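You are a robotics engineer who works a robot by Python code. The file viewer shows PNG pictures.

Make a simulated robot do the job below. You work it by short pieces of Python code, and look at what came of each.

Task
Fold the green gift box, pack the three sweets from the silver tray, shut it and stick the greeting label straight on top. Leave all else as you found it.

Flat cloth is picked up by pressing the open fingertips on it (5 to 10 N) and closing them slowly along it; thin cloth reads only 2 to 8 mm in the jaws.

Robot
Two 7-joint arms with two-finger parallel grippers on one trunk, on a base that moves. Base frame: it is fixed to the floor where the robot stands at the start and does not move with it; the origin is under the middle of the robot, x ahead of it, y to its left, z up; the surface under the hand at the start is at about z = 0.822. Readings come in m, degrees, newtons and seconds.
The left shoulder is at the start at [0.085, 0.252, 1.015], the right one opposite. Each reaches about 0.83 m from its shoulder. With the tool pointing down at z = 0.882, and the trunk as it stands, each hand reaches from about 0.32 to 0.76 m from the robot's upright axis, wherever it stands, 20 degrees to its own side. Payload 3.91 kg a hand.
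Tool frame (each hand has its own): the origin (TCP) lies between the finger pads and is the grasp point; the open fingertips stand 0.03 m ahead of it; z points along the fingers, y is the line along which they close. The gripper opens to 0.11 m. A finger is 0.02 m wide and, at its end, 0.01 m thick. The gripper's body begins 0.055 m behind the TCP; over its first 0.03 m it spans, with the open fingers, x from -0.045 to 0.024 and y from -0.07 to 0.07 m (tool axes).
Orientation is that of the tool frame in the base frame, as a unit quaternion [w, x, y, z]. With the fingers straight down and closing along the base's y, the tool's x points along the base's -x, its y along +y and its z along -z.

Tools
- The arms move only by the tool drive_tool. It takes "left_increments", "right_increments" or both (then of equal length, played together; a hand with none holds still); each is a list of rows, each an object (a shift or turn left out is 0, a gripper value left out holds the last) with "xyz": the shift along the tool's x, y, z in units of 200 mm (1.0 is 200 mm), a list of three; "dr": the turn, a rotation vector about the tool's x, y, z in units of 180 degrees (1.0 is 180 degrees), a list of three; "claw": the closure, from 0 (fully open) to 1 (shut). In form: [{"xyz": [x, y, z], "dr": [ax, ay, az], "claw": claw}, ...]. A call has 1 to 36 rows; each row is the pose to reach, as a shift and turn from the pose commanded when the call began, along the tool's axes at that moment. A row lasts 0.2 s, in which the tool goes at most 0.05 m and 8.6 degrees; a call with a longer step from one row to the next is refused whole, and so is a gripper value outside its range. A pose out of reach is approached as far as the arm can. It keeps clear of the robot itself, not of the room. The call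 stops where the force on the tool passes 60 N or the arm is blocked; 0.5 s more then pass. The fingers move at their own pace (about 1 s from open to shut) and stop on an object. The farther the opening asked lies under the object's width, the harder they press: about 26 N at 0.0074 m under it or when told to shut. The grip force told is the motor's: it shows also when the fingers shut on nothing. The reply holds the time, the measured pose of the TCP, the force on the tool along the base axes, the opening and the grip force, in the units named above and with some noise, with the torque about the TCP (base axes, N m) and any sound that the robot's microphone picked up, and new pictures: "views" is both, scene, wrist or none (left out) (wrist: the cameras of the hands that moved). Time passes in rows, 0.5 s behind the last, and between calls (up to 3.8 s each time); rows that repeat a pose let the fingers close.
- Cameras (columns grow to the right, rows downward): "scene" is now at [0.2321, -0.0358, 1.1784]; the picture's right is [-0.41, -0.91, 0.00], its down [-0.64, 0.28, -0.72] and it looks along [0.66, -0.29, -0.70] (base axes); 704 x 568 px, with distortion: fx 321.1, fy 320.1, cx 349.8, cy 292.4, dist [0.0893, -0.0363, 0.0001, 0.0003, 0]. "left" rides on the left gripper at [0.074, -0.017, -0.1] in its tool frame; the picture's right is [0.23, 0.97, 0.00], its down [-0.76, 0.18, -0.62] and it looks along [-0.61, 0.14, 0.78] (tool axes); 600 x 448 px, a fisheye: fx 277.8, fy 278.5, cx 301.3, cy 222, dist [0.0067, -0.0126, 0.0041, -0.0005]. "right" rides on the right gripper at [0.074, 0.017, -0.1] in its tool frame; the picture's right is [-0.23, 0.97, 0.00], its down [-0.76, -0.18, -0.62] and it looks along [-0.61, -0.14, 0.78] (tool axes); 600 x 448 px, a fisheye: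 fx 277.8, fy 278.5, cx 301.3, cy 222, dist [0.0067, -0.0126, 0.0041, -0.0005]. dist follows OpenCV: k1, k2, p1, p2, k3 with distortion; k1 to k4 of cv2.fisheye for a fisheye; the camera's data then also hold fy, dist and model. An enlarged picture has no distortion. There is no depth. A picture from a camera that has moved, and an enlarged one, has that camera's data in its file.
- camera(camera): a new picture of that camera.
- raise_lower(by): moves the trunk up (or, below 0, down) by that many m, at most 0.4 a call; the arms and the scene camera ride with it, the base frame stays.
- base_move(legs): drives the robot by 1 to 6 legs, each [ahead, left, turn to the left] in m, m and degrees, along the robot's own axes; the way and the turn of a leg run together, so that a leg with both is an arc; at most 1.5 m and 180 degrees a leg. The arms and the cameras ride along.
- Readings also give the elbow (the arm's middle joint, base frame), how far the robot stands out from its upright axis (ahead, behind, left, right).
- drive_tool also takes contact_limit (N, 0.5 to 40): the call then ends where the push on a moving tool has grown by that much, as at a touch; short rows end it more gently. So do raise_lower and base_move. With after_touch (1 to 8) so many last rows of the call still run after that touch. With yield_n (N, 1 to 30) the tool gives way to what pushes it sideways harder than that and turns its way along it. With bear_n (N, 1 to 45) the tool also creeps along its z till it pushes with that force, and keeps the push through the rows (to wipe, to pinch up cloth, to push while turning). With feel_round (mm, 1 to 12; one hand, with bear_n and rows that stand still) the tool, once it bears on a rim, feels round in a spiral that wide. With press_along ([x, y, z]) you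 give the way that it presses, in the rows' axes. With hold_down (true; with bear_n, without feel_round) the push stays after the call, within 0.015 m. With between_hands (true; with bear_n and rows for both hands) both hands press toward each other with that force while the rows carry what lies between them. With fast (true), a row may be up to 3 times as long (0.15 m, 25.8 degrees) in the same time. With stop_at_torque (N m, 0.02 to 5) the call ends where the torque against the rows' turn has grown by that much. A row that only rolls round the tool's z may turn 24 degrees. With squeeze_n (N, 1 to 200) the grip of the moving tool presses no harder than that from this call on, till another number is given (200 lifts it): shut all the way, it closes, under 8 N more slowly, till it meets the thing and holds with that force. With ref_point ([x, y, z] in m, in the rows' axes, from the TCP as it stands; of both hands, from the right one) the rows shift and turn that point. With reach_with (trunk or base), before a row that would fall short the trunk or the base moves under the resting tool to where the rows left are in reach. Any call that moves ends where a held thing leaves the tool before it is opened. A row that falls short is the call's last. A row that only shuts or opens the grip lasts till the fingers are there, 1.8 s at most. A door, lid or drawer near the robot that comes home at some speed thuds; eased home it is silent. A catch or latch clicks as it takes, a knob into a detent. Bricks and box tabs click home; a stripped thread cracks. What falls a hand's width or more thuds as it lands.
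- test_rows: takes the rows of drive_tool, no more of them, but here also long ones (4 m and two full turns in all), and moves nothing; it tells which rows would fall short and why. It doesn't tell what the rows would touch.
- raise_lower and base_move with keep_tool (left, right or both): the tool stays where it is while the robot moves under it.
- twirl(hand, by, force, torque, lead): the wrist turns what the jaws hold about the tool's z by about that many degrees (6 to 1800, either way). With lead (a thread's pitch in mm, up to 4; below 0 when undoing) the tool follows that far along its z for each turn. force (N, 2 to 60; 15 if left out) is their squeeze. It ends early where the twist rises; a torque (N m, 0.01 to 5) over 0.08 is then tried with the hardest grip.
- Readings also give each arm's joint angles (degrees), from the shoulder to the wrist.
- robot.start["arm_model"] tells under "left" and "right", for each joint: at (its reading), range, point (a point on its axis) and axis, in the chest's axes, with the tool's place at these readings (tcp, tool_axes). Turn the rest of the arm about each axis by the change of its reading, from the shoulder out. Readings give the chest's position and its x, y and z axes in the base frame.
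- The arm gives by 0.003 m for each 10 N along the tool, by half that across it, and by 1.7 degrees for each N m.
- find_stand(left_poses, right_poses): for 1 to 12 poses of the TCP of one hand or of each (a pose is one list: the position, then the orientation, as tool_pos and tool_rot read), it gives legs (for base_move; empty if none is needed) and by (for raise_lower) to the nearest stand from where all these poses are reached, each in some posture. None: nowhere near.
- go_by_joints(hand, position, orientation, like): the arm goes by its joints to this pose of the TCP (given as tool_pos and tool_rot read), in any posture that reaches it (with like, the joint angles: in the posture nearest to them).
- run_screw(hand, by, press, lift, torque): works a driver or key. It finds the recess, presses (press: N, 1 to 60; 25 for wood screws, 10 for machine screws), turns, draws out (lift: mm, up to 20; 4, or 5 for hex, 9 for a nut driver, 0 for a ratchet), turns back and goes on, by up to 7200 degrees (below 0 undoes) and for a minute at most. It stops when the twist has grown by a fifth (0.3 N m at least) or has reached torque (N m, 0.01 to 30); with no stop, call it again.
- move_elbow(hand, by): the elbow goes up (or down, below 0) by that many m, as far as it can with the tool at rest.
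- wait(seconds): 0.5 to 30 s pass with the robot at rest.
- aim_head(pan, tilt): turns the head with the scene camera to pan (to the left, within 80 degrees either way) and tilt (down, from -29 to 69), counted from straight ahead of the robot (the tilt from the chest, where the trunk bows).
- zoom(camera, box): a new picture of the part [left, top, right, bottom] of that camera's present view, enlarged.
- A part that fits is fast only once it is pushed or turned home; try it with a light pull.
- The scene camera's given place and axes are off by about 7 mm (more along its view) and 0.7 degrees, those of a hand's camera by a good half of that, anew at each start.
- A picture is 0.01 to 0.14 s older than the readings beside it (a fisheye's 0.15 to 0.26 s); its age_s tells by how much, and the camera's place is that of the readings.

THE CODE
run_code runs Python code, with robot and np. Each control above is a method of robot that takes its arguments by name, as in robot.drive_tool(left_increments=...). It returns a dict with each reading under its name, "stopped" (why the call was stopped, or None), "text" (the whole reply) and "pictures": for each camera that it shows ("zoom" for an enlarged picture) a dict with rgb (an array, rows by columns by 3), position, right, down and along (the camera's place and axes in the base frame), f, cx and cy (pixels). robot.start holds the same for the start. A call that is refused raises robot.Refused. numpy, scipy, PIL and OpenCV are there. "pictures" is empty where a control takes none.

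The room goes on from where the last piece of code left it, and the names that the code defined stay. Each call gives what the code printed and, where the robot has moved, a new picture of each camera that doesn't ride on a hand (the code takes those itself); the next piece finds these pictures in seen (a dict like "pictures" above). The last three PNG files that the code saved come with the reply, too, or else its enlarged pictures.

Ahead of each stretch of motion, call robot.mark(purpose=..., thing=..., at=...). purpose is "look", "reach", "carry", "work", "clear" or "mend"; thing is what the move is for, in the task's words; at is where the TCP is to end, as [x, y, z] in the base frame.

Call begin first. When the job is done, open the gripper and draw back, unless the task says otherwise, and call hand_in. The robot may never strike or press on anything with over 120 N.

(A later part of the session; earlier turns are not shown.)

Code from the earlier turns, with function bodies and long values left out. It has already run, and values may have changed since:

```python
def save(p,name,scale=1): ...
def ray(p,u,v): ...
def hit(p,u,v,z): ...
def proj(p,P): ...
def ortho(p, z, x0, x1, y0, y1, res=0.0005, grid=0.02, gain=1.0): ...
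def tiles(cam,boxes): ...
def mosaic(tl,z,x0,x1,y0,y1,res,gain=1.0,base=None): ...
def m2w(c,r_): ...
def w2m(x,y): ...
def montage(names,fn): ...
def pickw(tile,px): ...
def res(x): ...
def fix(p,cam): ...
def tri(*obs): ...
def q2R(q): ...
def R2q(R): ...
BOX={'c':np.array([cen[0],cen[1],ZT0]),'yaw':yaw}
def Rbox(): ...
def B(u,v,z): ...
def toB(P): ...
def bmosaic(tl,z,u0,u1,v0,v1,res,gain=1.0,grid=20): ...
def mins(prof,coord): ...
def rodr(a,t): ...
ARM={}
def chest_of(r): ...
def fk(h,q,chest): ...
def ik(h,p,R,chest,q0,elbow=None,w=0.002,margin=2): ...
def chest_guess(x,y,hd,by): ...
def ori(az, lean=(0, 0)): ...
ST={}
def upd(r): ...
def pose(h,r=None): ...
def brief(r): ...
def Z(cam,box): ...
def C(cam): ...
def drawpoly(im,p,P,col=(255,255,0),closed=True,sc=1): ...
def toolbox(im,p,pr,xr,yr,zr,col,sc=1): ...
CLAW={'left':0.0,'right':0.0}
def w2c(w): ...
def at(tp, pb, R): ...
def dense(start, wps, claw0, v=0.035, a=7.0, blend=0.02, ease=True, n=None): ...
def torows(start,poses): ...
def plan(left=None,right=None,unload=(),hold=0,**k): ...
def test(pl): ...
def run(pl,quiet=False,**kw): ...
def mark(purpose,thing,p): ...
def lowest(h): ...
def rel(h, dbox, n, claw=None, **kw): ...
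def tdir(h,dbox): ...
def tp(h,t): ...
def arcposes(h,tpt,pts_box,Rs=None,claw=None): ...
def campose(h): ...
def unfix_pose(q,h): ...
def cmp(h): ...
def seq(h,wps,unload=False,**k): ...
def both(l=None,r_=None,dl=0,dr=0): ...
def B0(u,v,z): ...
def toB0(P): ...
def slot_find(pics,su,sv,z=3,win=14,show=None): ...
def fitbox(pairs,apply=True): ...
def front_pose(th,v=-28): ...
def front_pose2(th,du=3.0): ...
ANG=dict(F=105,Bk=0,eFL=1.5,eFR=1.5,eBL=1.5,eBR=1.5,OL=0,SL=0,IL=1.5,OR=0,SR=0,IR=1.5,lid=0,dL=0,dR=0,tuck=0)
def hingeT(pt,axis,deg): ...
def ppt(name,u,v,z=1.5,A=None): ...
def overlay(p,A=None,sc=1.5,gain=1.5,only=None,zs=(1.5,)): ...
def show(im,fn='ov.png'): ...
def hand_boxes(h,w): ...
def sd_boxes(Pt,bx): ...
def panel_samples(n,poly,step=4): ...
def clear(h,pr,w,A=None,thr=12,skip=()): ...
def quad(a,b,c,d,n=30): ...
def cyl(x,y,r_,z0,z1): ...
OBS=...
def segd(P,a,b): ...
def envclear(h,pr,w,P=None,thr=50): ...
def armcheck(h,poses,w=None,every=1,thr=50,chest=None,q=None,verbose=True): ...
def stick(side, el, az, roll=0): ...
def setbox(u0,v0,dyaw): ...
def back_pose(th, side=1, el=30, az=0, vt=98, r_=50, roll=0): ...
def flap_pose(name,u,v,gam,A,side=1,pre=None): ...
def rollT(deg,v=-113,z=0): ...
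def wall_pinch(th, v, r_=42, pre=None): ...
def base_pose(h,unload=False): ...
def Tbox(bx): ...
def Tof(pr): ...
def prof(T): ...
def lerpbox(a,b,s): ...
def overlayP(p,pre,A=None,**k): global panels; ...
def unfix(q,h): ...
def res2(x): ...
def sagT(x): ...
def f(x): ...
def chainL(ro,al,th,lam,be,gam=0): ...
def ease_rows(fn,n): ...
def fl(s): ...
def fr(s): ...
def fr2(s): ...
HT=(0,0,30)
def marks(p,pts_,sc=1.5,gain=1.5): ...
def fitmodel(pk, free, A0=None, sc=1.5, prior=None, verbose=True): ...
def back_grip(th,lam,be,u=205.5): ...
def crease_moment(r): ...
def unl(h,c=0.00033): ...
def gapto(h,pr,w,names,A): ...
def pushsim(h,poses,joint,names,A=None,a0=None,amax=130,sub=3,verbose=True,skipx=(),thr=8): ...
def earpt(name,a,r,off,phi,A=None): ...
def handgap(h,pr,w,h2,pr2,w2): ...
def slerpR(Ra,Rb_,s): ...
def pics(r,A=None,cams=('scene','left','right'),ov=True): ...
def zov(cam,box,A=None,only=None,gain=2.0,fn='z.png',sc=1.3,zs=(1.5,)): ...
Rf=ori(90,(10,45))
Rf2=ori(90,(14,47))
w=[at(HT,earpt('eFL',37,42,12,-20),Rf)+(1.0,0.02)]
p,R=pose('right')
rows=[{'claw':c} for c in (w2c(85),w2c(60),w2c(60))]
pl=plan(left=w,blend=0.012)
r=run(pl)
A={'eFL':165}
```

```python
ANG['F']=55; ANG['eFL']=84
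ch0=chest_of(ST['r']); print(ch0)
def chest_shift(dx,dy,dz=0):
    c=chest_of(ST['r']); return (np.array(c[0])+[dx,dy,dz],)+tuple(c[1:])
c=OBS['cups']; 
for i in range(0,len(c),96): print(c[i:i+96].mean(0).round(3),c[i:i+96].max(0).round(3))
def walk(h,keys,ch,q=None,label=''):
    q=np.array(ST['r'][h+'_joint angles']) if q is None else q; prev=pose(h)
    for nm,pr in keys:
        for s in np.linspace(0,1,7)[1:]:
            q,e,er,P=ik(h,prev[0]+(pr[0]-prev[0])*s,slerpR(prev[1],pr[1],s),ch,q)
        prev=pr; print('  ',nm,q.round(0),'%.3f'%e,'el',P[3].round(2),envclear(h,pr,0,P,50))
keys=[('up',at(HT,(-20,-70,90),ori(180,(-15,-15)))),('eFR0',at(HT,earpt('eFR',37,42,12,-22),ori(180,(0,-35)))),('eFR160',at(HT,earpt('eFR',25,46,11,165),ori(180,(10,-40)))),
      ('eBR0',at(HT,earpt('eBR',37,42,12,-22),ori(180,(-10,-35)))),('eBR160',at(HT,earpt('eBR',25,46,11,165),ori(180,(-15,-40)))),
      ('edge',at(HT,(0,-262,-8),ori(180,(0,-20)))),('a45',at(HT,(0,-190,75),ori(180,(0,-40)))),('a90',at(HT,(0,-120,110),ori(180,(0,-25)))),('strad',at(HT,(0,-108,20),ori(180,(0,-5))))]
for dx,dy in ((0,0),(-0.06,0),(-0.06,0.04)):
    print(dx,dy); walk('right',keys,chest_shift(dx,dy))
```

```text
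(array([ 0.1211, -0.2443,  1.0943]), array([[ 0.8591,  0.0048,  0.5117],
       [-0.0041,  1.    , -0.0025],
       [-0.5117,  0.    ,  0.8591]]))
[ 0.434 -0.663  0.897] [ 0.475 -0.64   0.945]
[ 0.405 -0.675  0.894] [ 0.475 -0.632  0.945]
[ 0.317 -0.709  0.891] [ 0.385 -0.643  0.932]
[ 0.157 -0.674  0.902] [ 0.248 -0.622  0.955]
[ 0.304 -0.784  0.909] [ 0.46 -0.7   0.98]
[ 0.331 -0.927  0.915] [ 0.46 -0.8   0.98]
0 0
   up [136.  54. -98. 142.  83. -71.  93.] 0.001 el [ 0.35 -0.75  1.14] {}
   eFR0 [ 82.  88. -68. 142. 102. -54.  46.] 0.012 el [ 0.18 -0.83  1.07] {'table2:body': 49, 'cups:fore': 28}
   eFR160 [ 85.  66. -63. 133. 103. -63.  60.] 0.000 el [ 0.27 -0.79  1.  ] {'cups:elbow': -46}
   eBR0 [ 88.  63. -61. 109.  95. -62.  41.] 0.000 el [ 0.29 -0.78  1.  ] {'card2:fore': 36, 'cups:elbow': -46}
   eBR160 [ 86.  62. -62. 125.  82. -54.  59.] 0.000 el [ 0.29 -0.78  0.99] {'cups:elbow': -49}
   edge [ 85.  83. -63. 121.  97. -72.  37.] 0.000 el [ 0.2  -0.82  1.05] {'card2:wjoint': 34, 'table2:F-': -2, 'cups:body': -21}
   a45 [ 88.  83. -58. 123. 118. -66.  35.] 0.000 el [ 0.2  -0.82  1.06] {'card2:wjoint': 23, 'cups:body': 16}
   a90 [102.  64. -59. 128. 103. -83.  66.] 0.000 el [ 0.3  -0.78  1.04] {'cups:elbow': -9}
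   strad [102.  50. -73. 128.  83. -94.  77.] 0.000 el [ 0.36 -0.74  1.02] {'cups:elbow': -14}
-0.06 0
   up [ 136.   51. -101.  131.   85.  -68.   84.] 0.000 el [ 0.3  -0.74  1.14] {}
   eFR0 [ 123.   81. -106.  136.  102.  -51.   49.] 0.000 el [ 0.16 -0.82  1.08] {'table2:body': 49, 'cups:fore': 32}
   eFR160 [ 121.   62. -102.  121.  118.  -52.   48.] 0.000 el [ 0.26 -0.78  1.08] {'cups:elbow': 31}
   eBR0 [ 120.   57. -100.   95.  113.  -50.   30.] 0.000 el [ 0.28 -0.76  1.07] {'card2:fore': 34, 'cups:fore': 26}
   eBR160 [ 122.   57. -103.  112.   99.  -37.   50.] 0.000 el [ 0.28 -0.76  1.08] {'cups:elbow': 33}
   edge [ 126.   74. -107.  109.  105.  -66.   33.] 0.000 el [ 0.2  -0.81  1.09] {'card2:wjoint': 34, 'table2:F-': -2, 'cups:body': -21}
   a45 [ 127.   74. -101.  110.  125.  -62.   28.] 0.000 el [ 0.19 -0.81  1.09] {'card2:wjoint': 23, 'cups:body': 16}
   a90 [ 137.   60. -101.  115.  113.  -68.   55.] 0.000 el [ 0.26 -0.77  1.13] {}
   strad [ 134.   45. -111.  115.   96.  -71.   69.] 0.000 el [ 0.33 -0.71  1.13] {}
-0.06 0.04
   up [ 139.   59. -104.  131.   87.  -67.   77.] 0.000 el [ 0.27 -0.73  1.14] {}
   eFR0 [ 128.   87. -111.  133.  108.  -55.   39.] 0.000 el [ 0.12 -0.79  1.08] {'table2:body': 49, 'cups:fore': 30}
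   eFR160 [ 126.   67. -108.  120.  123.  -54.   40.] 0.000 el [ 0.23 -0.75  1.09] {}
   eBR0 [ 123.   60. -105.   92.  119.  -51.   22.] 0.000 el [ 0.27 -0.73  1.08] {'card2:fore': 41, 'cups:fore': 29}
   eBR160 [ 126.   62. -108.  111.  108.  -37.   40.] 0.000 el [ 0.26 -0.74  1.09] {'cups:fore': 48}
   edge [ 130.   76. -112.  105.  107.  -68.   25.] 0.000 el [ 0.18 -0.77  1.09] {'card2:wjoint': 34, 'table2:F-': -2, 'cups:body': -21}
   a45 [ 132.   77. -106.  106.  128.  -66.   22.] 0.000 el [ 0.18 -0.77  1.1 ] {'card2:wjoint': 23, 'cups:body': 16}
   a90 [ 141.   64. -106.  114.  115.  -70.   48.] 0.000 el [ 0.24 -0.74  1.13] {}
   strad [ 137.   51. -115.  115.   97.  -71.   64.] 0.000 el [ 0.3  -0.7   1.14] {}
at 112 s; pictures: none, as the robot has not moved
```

```python
print(ARM['left']['rng'].T, ARM['right']['rng'].T)
Rv=ori(90,(0,2)); R0=pose('left')[1]
w=[at(HT,(-42,90,42),R0)+(1.0,0.02), at(HT,(-36,132,58),slerpR(R0,Rv,0.2))+(1.0,0.035), at(HT,(-15,215,50),slerpR(R0,Rv,0.7))+(1.0,0.04), at(HT,(0,263,22),Rv)+(1.0,0.035), at(HT,(0,264,7),Rv)+(1.0,0.012)]
pl=plan(left=w,blend=0.012)
for x in pl[1]['left']: print(toB(x[0]+x[1]@[0,0,.03]).round(0),clear('left',x,0,thr=10))
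armcheck('left',pl[1]['left'],every=2,thr=60); test(pl)
```

```text
[[ -66.  -23. -147.    2. -164. -115. -172.]
 [ 170.  147.  147.  144.  164.  115.  172.]] [[ -66.  -23. -147.    2. -164. -115. -172.]
 [ 170.  147.  147.  144.  164.  115.  172.]]
[-54.  74.  35.] {'eFL:F-': -8.5}
[-44.  91.  42.] {'eFL:F-': -7.9}
[-38. 119.  53.] {'eFL:f+': -5.2}
[-33. 146.  56.] {}
[-26. 170.  54.] {}
[-20. 195.  52.] {}
[-14. 219.  47.] {}
[ -6. 242.  34.] {}
[ -1. 262.  21.] {}
[  0. 264.  11.] {'IL:f+': 8.3}
[  0. 264.   7.] {'IL:f+': 5.4, 'table:f+': 6.7}
0 [ 135.   35. -123.  121.  -43.   26.  133.] err 0.000 0.0 el [0.42 0.18 1.14] {}
2 [ 143.   39. -125.  122.  -44.   34.  134.] err 0.000 0.0 el [0.4  0.2  1.17] {}
4 [ 154.   38. -133.  123.  -51.   40.  141.] err 0.000 0.0 el [0.38 0.19 1.22] {}
6 [ 161.   34. -140.  123.  -58.   43.  147.] err 0.000 0.0 el [0.37 0.18 1.25] {}
8 [ 162.   29. -145.  124.  -69.   45.  156.] err 0.000 0.0 el [0.38 0.15 1.26] {}
10 [ 160.   29. -145.  123.  -72.   45.  157.] err 0.000 0.0 el [0.39 0.16 1.25] {}
11 rows: every row is in reach
at 112 s; pictures: scene
```

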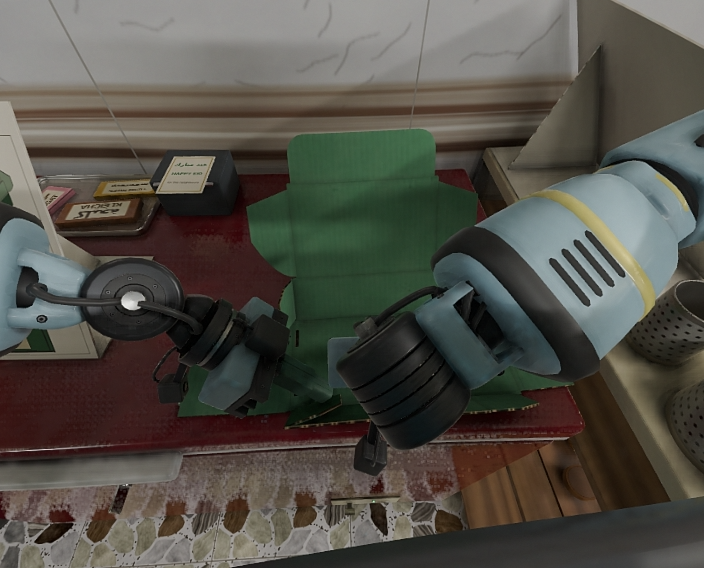

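```python
mark('reach','green gift box: left side wall',pl[1]['left'][-1][0])
r=run(pl)
z1=zov('left',[180,60,420,260],None,gain=2.5,fn='a.png',zs=(0,3))
PP=pics(r,None,cams=('scene','left'))
```

```text
t 114.1 stopped: None
left box [  2.4 263.7  36.1] F [-0.1 -0.  -0.9] M [-0.01  0.01  0.02] w 0.0 20.4 q [ 145.   42. -126.  123.  -84.   62.  162.] el [0.39 0.21 1.18]
right box [-11.4   4.7  33.2] F [-2.9 -1.3 25.4] M [-0.18 -0.11  0.05] w 0.0627 6.3 q [ 128.   20. -112.  135.   54.  -89.  124.] el [ 0.46 -0.59  1.12]
["left joints allow a turn about the tool's z of: [330.0, -10.0]"]
at 114 s; pictures: scene, a.png, scene.png, left.png
```

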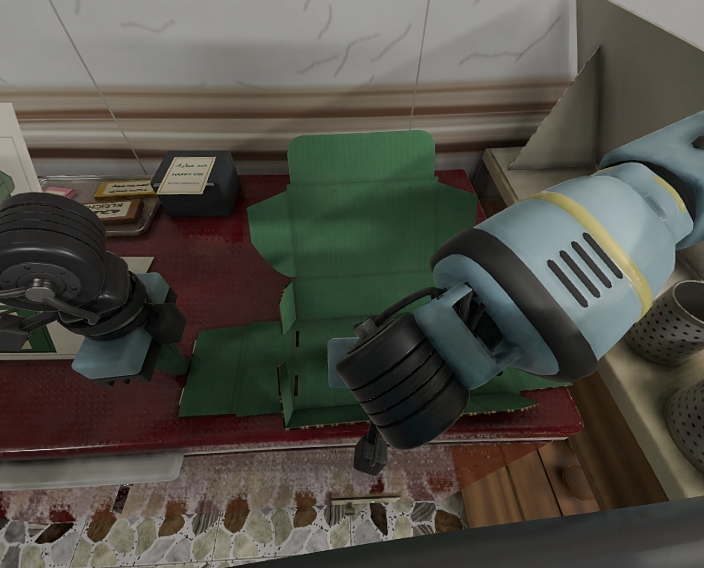

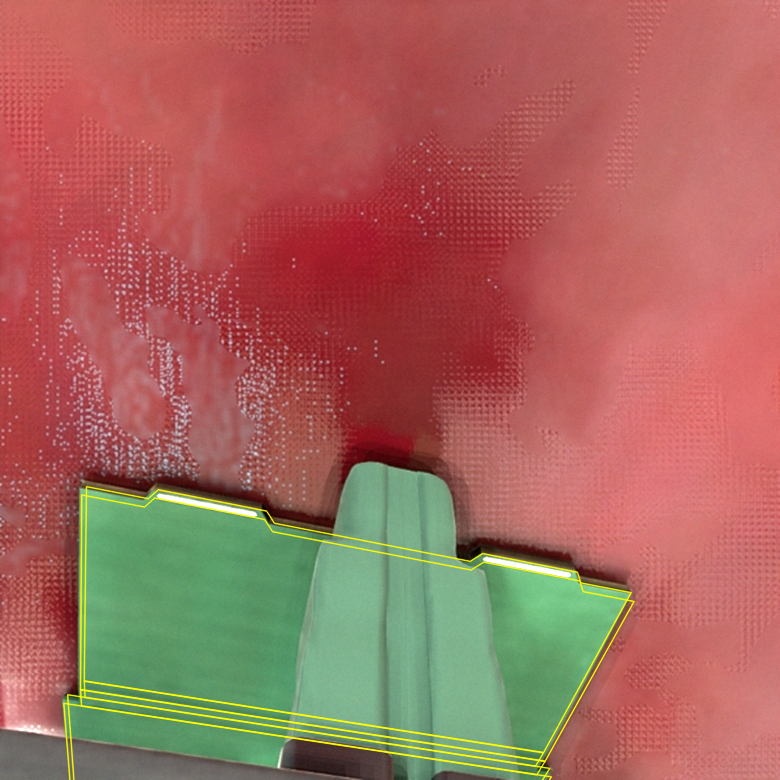

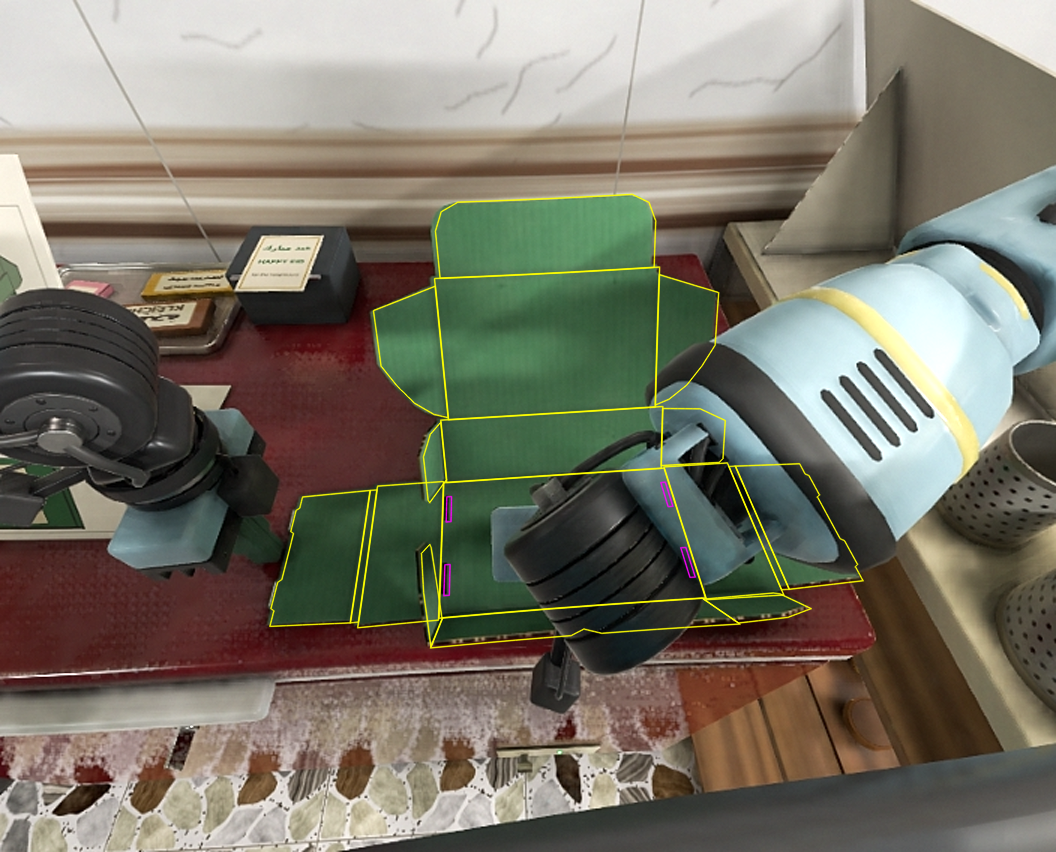

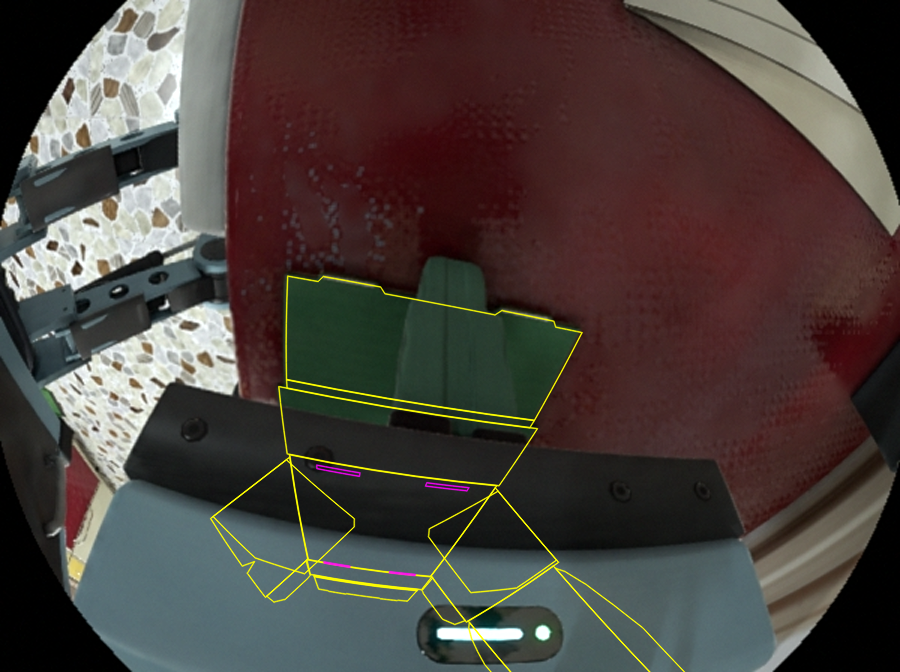

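```python
ANG['eFL']=82; ANG['F']=57
p,R=pose('left'); t0=toB(tp('left',HT)) if np.abs(tp('left',HT)).max()<5 else tp('left',HT); print(t0)
mark('reach','green gift box: left side wall',at(HT,(1.5,261.5,0),Rv)[0])
pl=arcposes('left',HT,[(2,262.3,4),(1.5,261.7,2),(1.5,261.5,0.5),(1.5,261.5,-1),(1.5,261.5,-2.5)],[Rv]*5)
r=run(pl,contact_limit=2.5); print(lowest('left'))
```

```text
[  2.5565 262.4014   6.1271]
t 115.5 stopped: stopped in row 5 (left hand): the force on the tool changed by as much as was asked; the commanded pose now lies on the row's line, as far along as the tool got
left box [  0.3 263.5  29.5] F [0.1 0.1 0.6] M [ 0.05  0.02 -0.04] w 0.0 20.6 q [ 144.   41. -126.  123.  -84.   62.  162.] el [0.39 0.2  1.18]
right box [-11.4   4.7  33.1] F [-3.  -1.6 25.4] M [-0.15 -0.14  0.04] w 0.0627 6.5 q [ 128.   20. -112.  135.   54.  -89.  124.] el [ 0.46 -0.59  1.12]
["left joints allow a turn about the tool's z of: [330.0, -10.0]", "stopped in row 5 (left hand): the force on the tool changed by as much as was asked; the commanded pose now lies on the row's line, as far along as the tool got"]
-0.8169053196822598
at 116 s; pictures: scene
```

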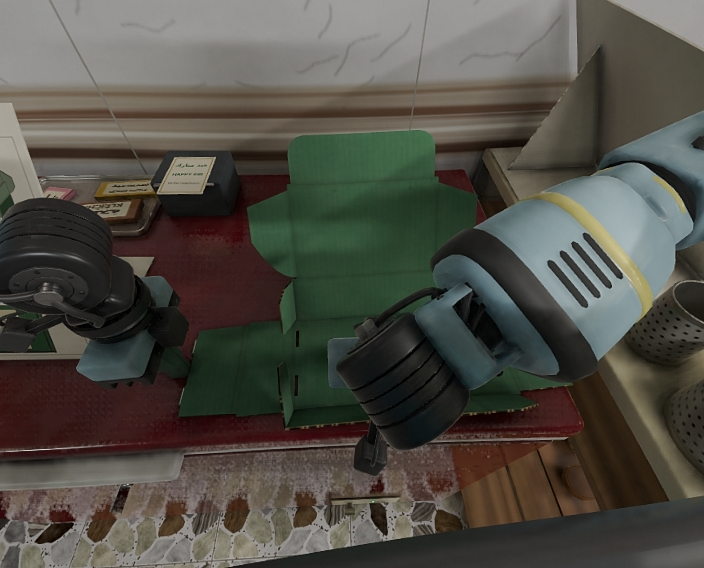

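```python
p,R=pose('left'); t0=tp('left',HT)
hs=[0,0,0,0,0.8,2,4,7,11,16,21,26,30]
pts=[(t0[0],t0[1]-h*h/(2*125),t0[2]+h) for h in hs]
Rs=[slerpR(R,ori(90,(0,10)),max(0,h-7)/23) for h in hs]
pl=arcposes('left',HT,pts,Rs)
mark('work','green gift box: left side wall',pl[1]['left'][-1][0])
r=run(pl,bear_n=7,press_along=tdir('left',(0,-1,0)),hold_down=True)
print(tp('left',HT))
PP=pics(r,{'OL':12,'IL':0},cams=('scene','left'))
```

```text
t 118.6 stopped: None
left box [ -0.7 256.4  60.4] F [-0.1 -0.4 -0.9] M [0.02 0.   0.01] w 0.0 20.5 q [ 145.   47. -122.  124.  -79.   60.  157.] el [0.37 0.23 1.17]
right box [-11.3   4.7  33.1] F [-2.6 -0.4 25.5] M [-0.18 -0.12  0.03] w 0.0627 5.9 q [ 128.   20. -112.  135.   54.  -89.  124.] el [ 0.46 -0.59  1.12]
["left joints allow a turn about the tool's z of: [330.0, -20.0]"]
[ -0.6136 251.0383  30.8839]
at 119 s; pictures: scene, scene.png, left.png
```

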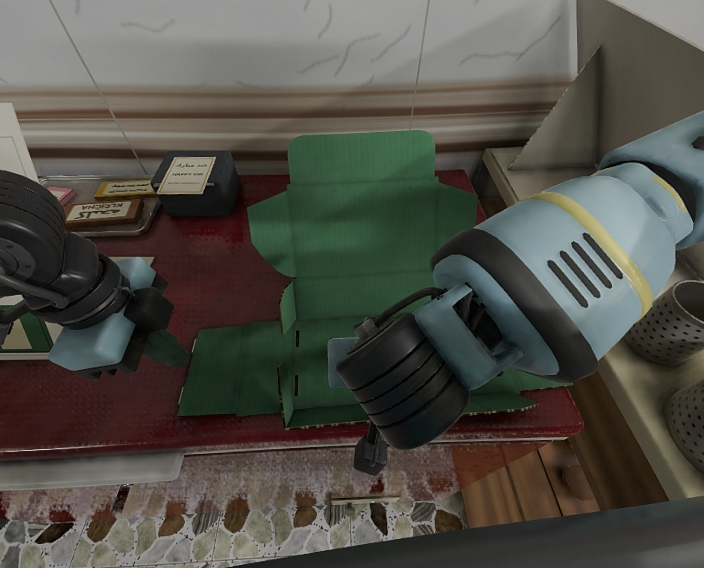

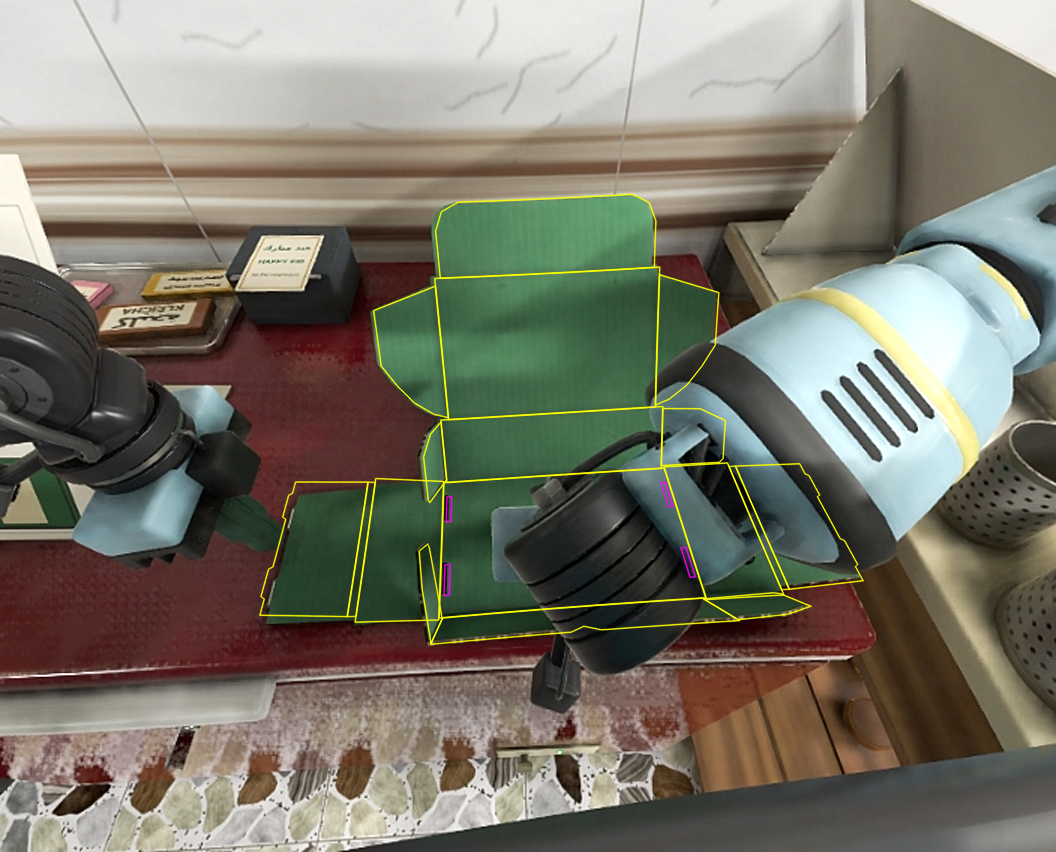

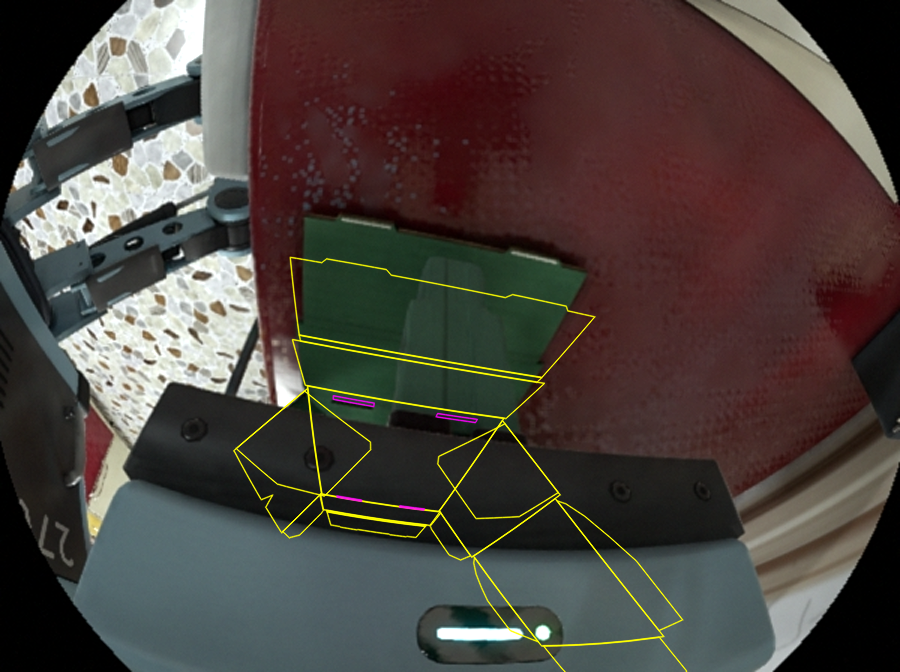

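```python
z1=zov('left',[180,110,420,300],None,gain=2.5,fn='a.png',zs=(0,3),sc=1.5)
z2=zov('scene',[165,305,305,435],None,gain=2.5,fn='b.png',zs=(0,3),sc=1.5)
z3=zov('right',[480,60,600,200],None,gain=2.5,fn='c.png',zs=(0,3),sc=1.5)
```

```text
at 119 s; pictures: a.png, b.png, c.png
```

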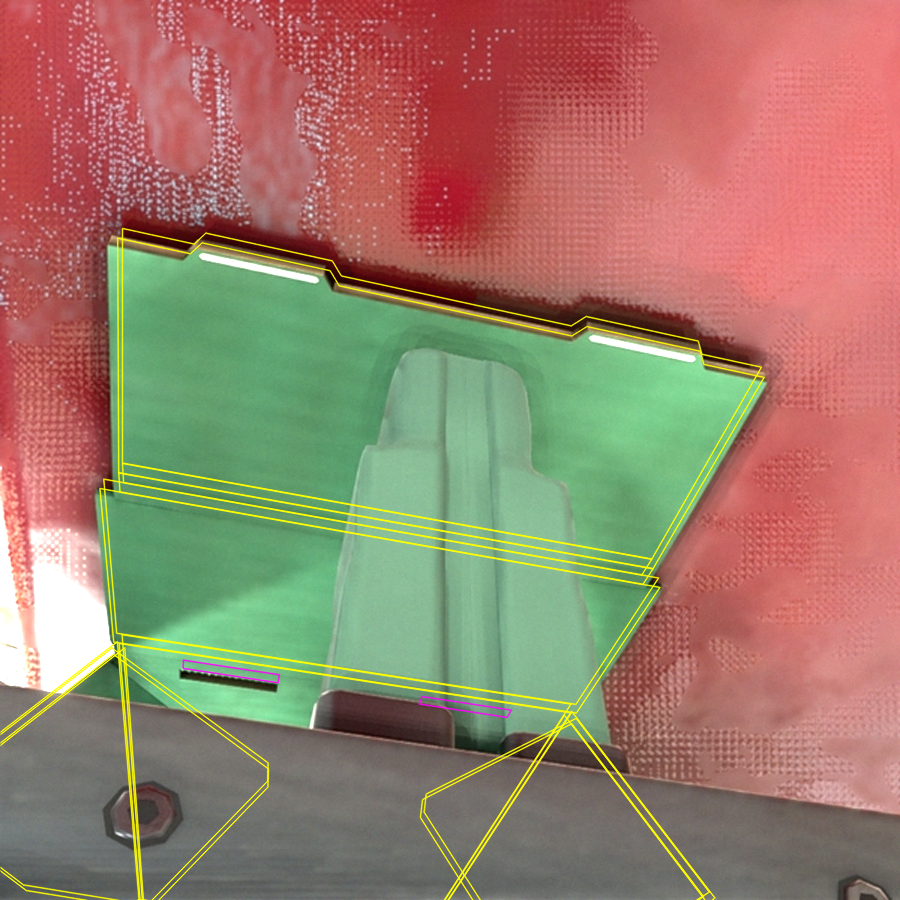

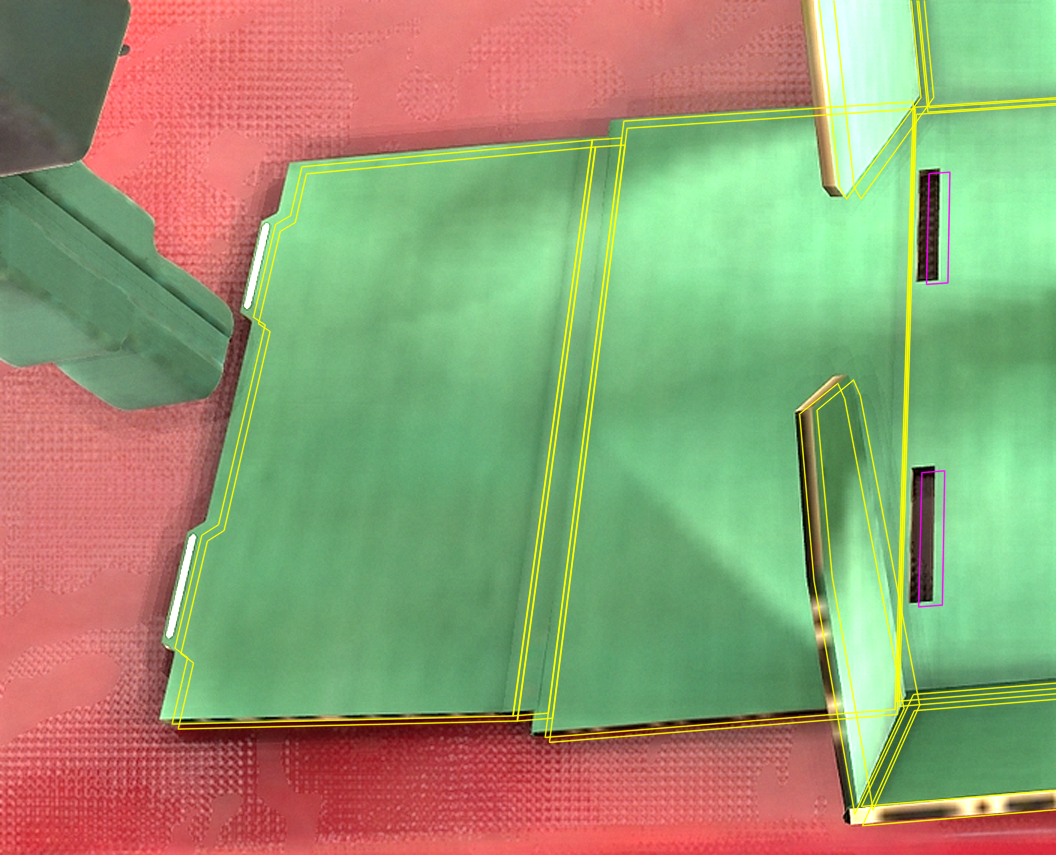

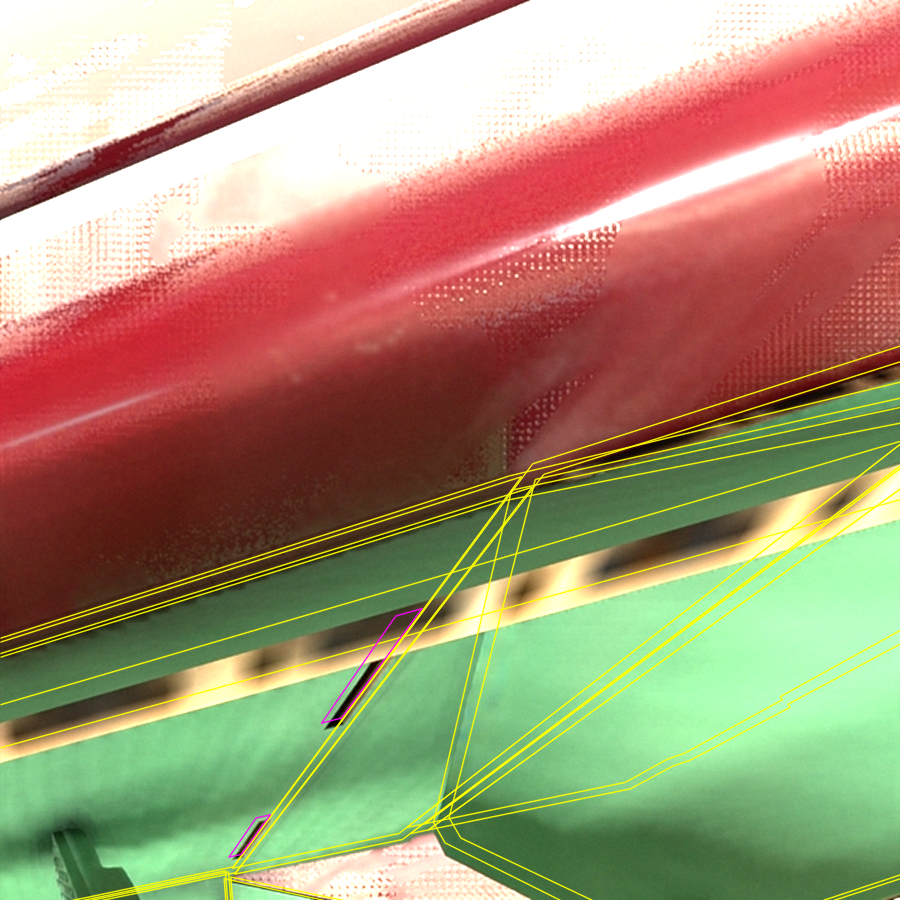

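```python
Rv=ori(90,(0,0))
w=[at(HT,(1,263,16),Rv)+(1.0,0.02), at(HT,(1,262.5,4),Rv)+(1.0,0.01), at(HT,(1,262,-1.2),Rv)+(1.0,0.004)]
pl=plan(left=w,blend=0.008)
for x in pl[1]['left']: print(toB(x[0]+x[1]@[0,0,.03]).round(1),clear('left',x,0,thr=6))
mark('mend','green gift box: left side wall',pl[1]['left'][-1][0])
r=run(pl); print(tp('left',HT),lowest('left'))
```

```text
[ -0.1 254.5  26.5] {}
[  0.8 261.4  17.8] {}
[  1.  262.7   9.3] {'IL:f+': 6.0}
[  1.  262.4   2.7] {'IL:f+': 2.4, 'table:f+': 2.7}
[  1.  262.1  -0. ] {'IL:f+': 2.1, 'table:f+': -0.0}
[  1.  262.   -1.2] {'IL:f+': 2.0, 'table:f+': -1.2}
t 120.0 stopped: None
left box [  1.8 262.2  29.3] F [0.1 0.4 4.2] M [-0.01 -0.04  0.03] w 0.0 20.6 q [ 144.   40. -126.  122.  -85.   64.  163.] el [0.4  0.2  1.18]
right box [-11.3   4.7  33.1] F [-2.1 -1.2 26.4] M [-0.15 -0.12  0.06] w 0.0627 6.1 q [ 128.   20. -112.  135.   54.  -89.  124.] el [ 0.46 -0.59  1.12]
["left joints allow a turn about the tool's z of: [330.0, -10.0]"]
[  1.723  262.2352  -0.6999] -0.7288699532562727
at 120 s; pictures: scene
```

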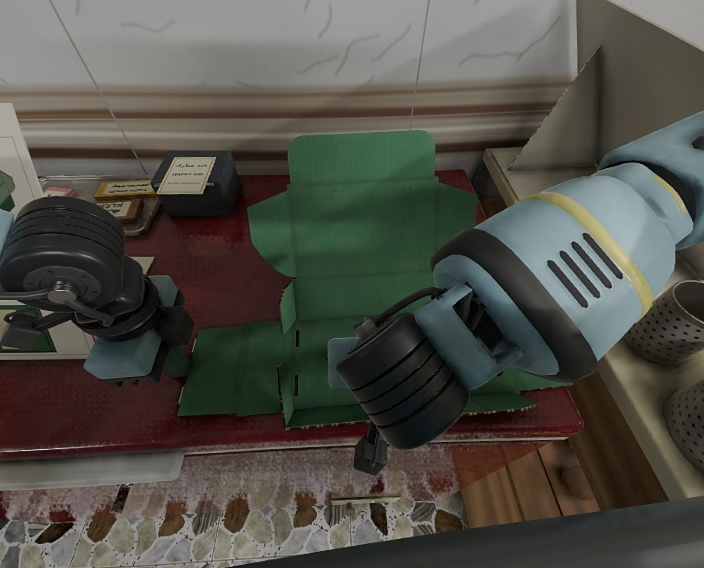

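```python
p,R=pose('left'); t0=tp('left',HT)
mark('work','green gift box: left side wall',B(t0[0],258.5,30))
pl=arcposes('left',HT,[(t0[0],t0[1]-1,t0[2]+0.3),(t0[0],t0[1]-2,t0[2]+0.4),(t0[0],t0[1]-2,t0[2]+0.4),(t0[0],t0[1]-2,t0[2]+0.4)])
r=run(pl,bear_n=9,press_along=tdir('left',(0,-1,0)),hold_down=True)
print(tp('left',HT))
z2=zov('scene',[160,330,240,410],None,gain=2.5,fn='b.png',zs=(0,3),sc=1.5)
```

```text
t 121.1 stopped: None
left box [  1.3 259.7  29.7] F [0.9 9.2 5.8] M [ 0.2  -0.04  0.02] w 0.0 20.2 q [ 144.   39. -125.  122.  -85.   64.  164.] el [0.4  0.2  1.17]
right box [-11.3   4.8  33.1] F [-3.7 -4.1 26.6] M [-0.12 -0.12  0.1 ] w 0.0627 6.4 q [ 128.   20. -112.  135.   54.  -89.  124.] el [ 0.46 -0.59  1.12]
["left joints allow a turn about the tool's z of: [330.0, -10.0]"]
[  1.2809 260.0909  -0.2975]
at 121 s; pictures: scene, b.png
```

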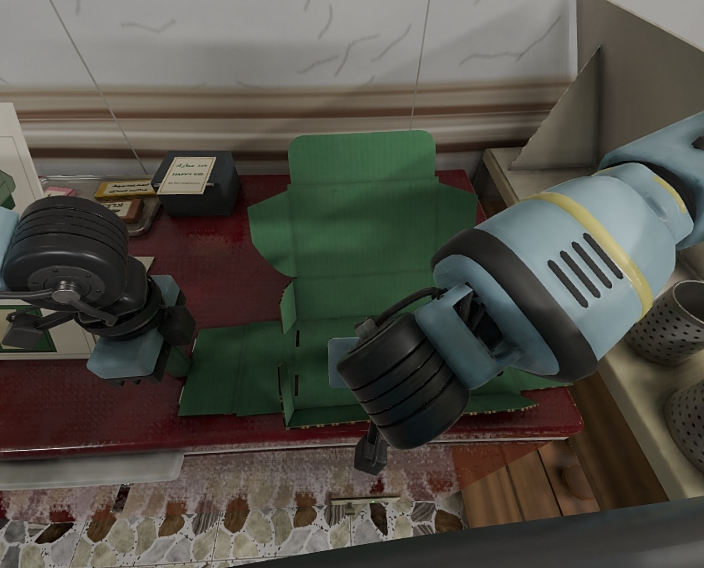

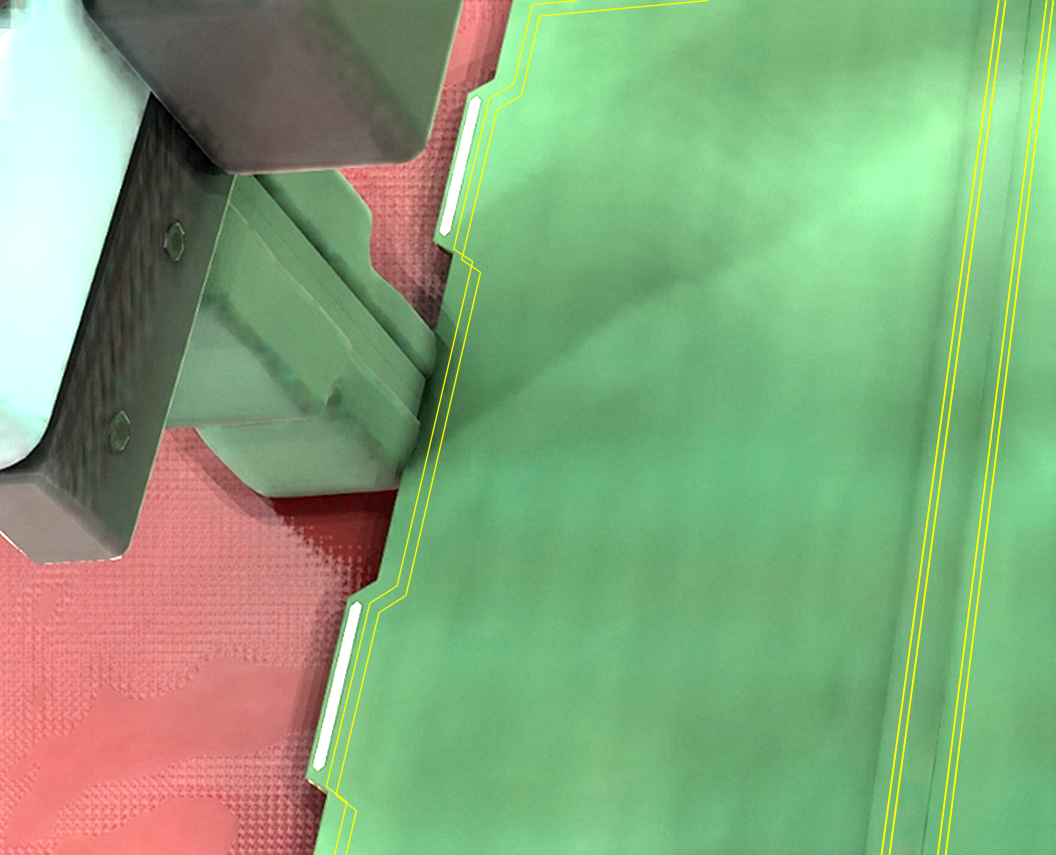

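```python
p,R=pose('left'); t0=tp('left',HT)
hs=[1.5,4,8,13,19,25,31,36,40,43]
pts=[(t0[0],t0[1]-(65-np.sqrt(65**2-(h+1)**2)),t0[2]+h) for h in hs]
pl=arcposes('left',HT,pts)
mark('work','green gift box: left side wall',pl[1]['left'][-1][0])
r=run(pl,bear_n=8,press_along=tdir('left',(0,-1,0)))
print(tp('left',HT),pts[-1])
PP=pics(r,{'SL':22,'IL':22},cams=('scene','left'))
```

```text
t 123.6 stopped: None
left box [  1.8 248.9  71.4] F [ 0.9  6.2 -0.2] M [ 0.16 -0.05  0.02] w 0.0 20.1 q [ 147.   39. -121.  122.  -79.   68.  163.] el [0.4  0.19 1.2 ]
right box [-11.3   4.7  33.1] F [-3.2 -3.6 25.8] M [-0.13 -0.09  0.1 ] w 0.0627 5.7 q [ 128.   20. -112.  135.   54.  -89.  124.] el [ 0.46 -0.59  1.12]
["left joints allow a turn about the tool's z of: [330.0, -20.0]"]
[  1.5988 249.1693  41.4016] (np.float64(1.2809255993262785), np.float64(242.93438793982898), np.float64(42.702459382694975))
at 124 s; pictures: scene, scene.png, left.png
```

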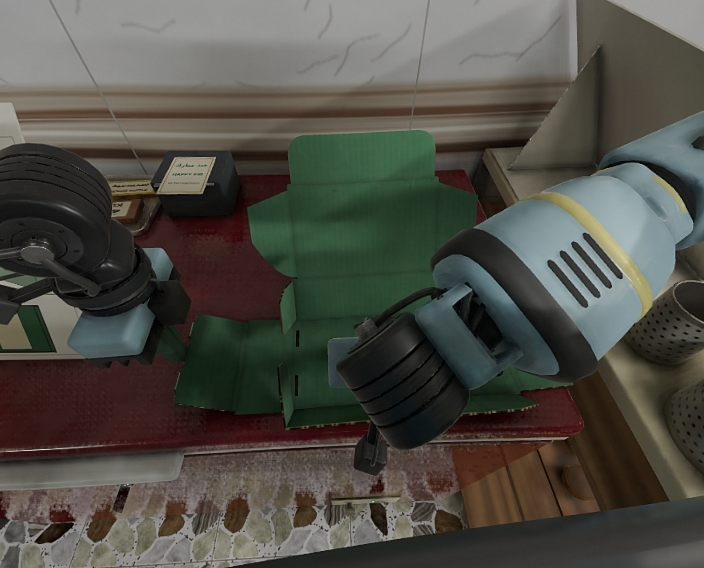

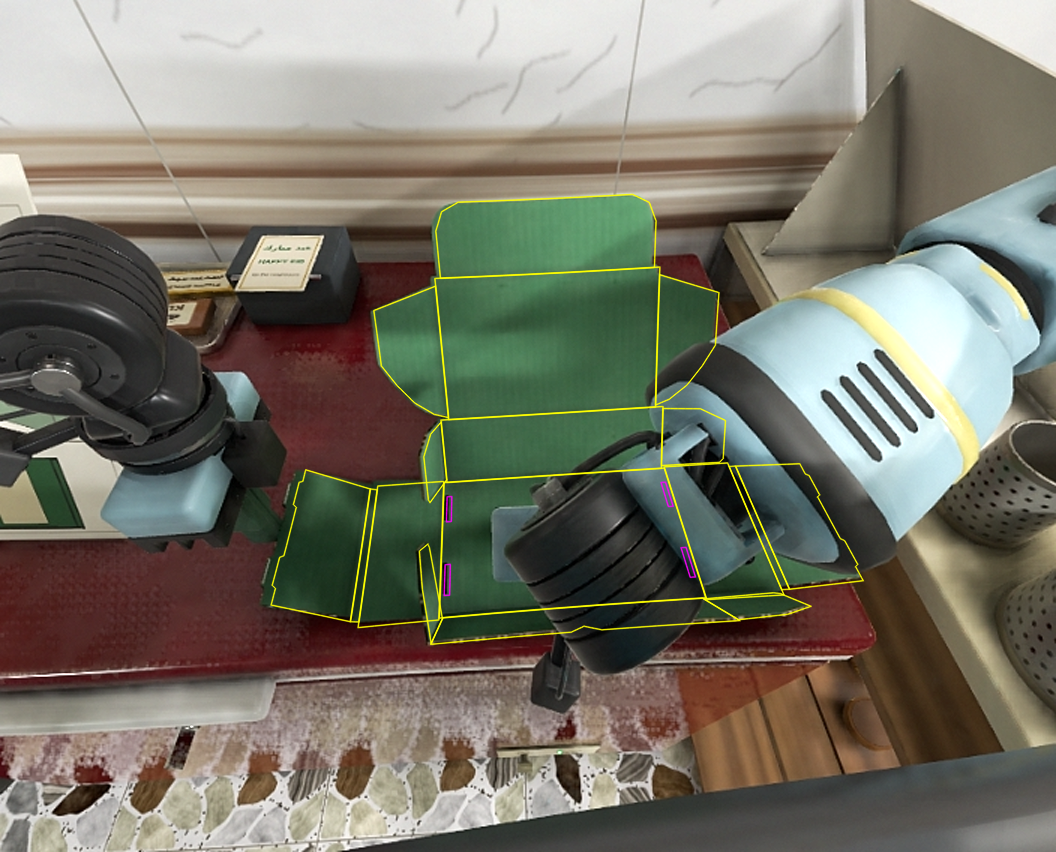

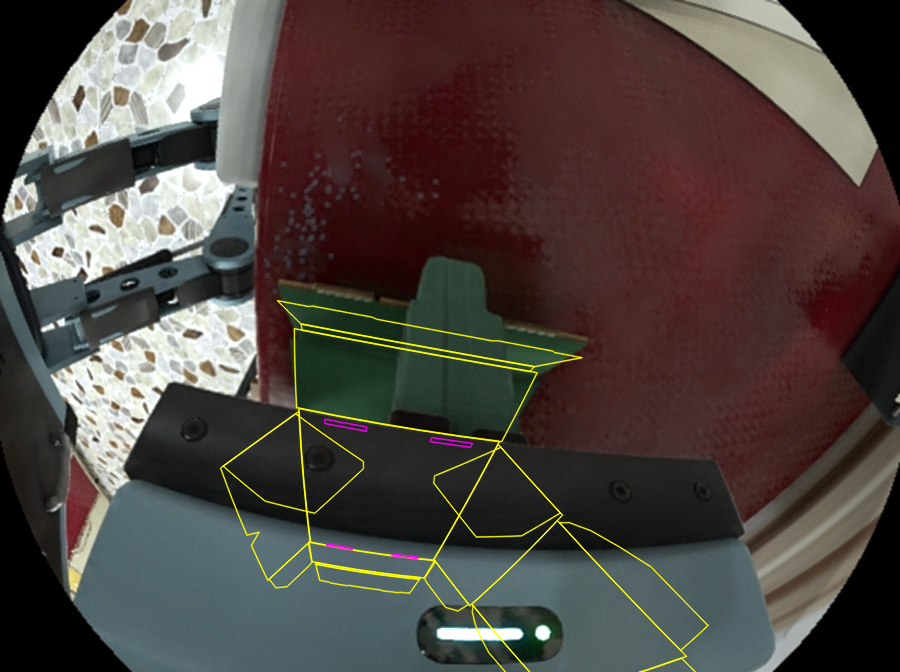

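```python
BOX['c']=BOX['c']+Rbox()@np.array([0,0.0015,0])
z2=Z('scene',[160,300,300,430]); show(overlay(z2,{'OL':7,'SL':12,'IL':12},sc=1.5,gain=2.5),'b.png')
p,R=pose('left'); t0=tp('left',HT); print(t0)
def sidept(side,al,s1,s2,d,off=0):
    # point on the inner wall's outer face, d from the second spine crease, off further out
    n='L' if side>0 else 'R'
    return ppt('I'+n,0,side*(185.3+d),-off,{'O'+n:al,'S'+n:s1,'I'+n:s2})
w=[at(HT,(t0[0],238,41),R)+(1.0,0.005), at(HT,(t0[0],227,41),ori(90,(0,8)))+(1.0,0.006), at(HT,(0,219,46),ori(90,(0,24)))+(1.0,0.01)]
for al,ln,off in ((22,(-2,36),10),(40,(-5,46),9),(60,(-8,53),7),(80,(-10,58),4),(95,(-10,60),2),(104,(-10,60),1)):
    w.append(at(HT,sidept(1,al,12,12,36,off),ori(90,ln))+(1.0,0.022))
pl=plan(left=w,blend=0.01)
for x in pl[1]['left']: print(toB(x[0]+x[1]@[0,0,.03]).round(0),handgap('left',x,0,'right',pose('right'),63))
armcheck('left',pl[1]['left'],every=1,thr=50); test(pl)
print([round(gapto('right',pose('right'),63,['IL','OL'],{'OL':al,'SL':s,'IL':s})[0]) for al in (95,104) for s in (5,12,18)])
```

```text
[  1.5988 247.6693  41.4016]
[  2. 245.  41.] ('cable', 146, 162)
[  2. 240.  41.] ('cable', 141, 157)
[  2. 234.  41.] ('cable', 140, 162)
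[  1. 226.  41.] ('cable', 144, 178)
[  1. 223.  43.] ('cable', 152, 196)
[  0. 219.  46.] ('f-', 160, 214)
[  0. 216.  47.] ('f-', 157, 230)
[ -0. 211.  51.] ('f-', 152, 243)
[  0. 198.  68.] ('f-', 138, 247)
[  0. 182.  84.] ('f-', 121, 243)
[  0. 163.  97.] ('f-', 102, 233)
[  0. 141. 104.] ('f-', 82, 217)
[  0. 120. 108.] ('f-', 62, 200)
[ -0.  98. 107.] ('f-', 41, 182)
[  0.  82. 103.] ('f-', 26, 167)
[ -0.  74. 101.] ('f-', 20, 160)
0 [ 147.   38. -121.  122.  -79.   68.  163.] err 0.000 0.0 el [0.4  0.19 1.19] {}
1 [ 147.   37. -121.  122.  -79.   68.  164.] err 0.000 0.0 el [0.4  0.19 1.2 ] {}
2 [ 146.   39. -120.  122.  -79.   66.  163.] err 0.000 0.0 el [0.4  0.19 1.19] {}
3 [ 144.   43. -119.  123.  -78.   61.  160.] err 0.000 0.0 el [0.39 0.21 1.18] {}
4 [ 143.   47. -118.  124.  -77.   57.  156.] err 0.000 0.0 el [0.37 0.23 1.16] {}
5 [ 140.   52. -117.  124.  -74.   53.  151.] err 0.000 0.0 el [0.36 0.25 1.15] {}
6 [ 138.   56. -115.  125.  -73.   49.  146.] err 0.000 0.0 el [0.35 0.27 1.14] {}
7 [ 135.   59. -114.  125.  -70.   44.  141.] err 0.000 0.0 el [0.33 0.28 1.12] {}
8 [ 133.   61. -111.  126.  -67.   40.  138.] err 0.000 0.0 el [0.32 0.28 1.11] {}
9 [ 132.   62. -110.  128.  -65.   35.  137.] err 0.000 0.0 el [0.32 0.29 1.11] {}
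10 [ 131.   61. -109.  129.  -65.   30.  138.] err 0.000 0.0 el [0.33 0.28 1.11] {}
11 [ 130.   59. -109.  130.  -67.   25.  140.] err 0.000 0.0 el [0.34 0.28 1.11] {}
12 [ 131.   56. -110.  130.  -71.   20.  144.] err 0.000 0.0 el [0.35 0.26 1.11] {}
13 [ 132.   52. -112.  130.  -75.   16.  150.] err 0.000 0.0 el [0.37 0.25 1.12] {}
14 [ 133.   48. -115.  129.  -81.   12.  157.] err 0.000 0.0 el [0.38 0.23 1.13] {}
15 [ 134.   46. -117.  129.  -85.   10.  162.] err 0.000 0.0 el [0.39 0.23 1.13] {}
16 rows: every row is in reach
[32, 17, 5, 11, -3, -14]
at 124 s; pictures: scene, b.png
```

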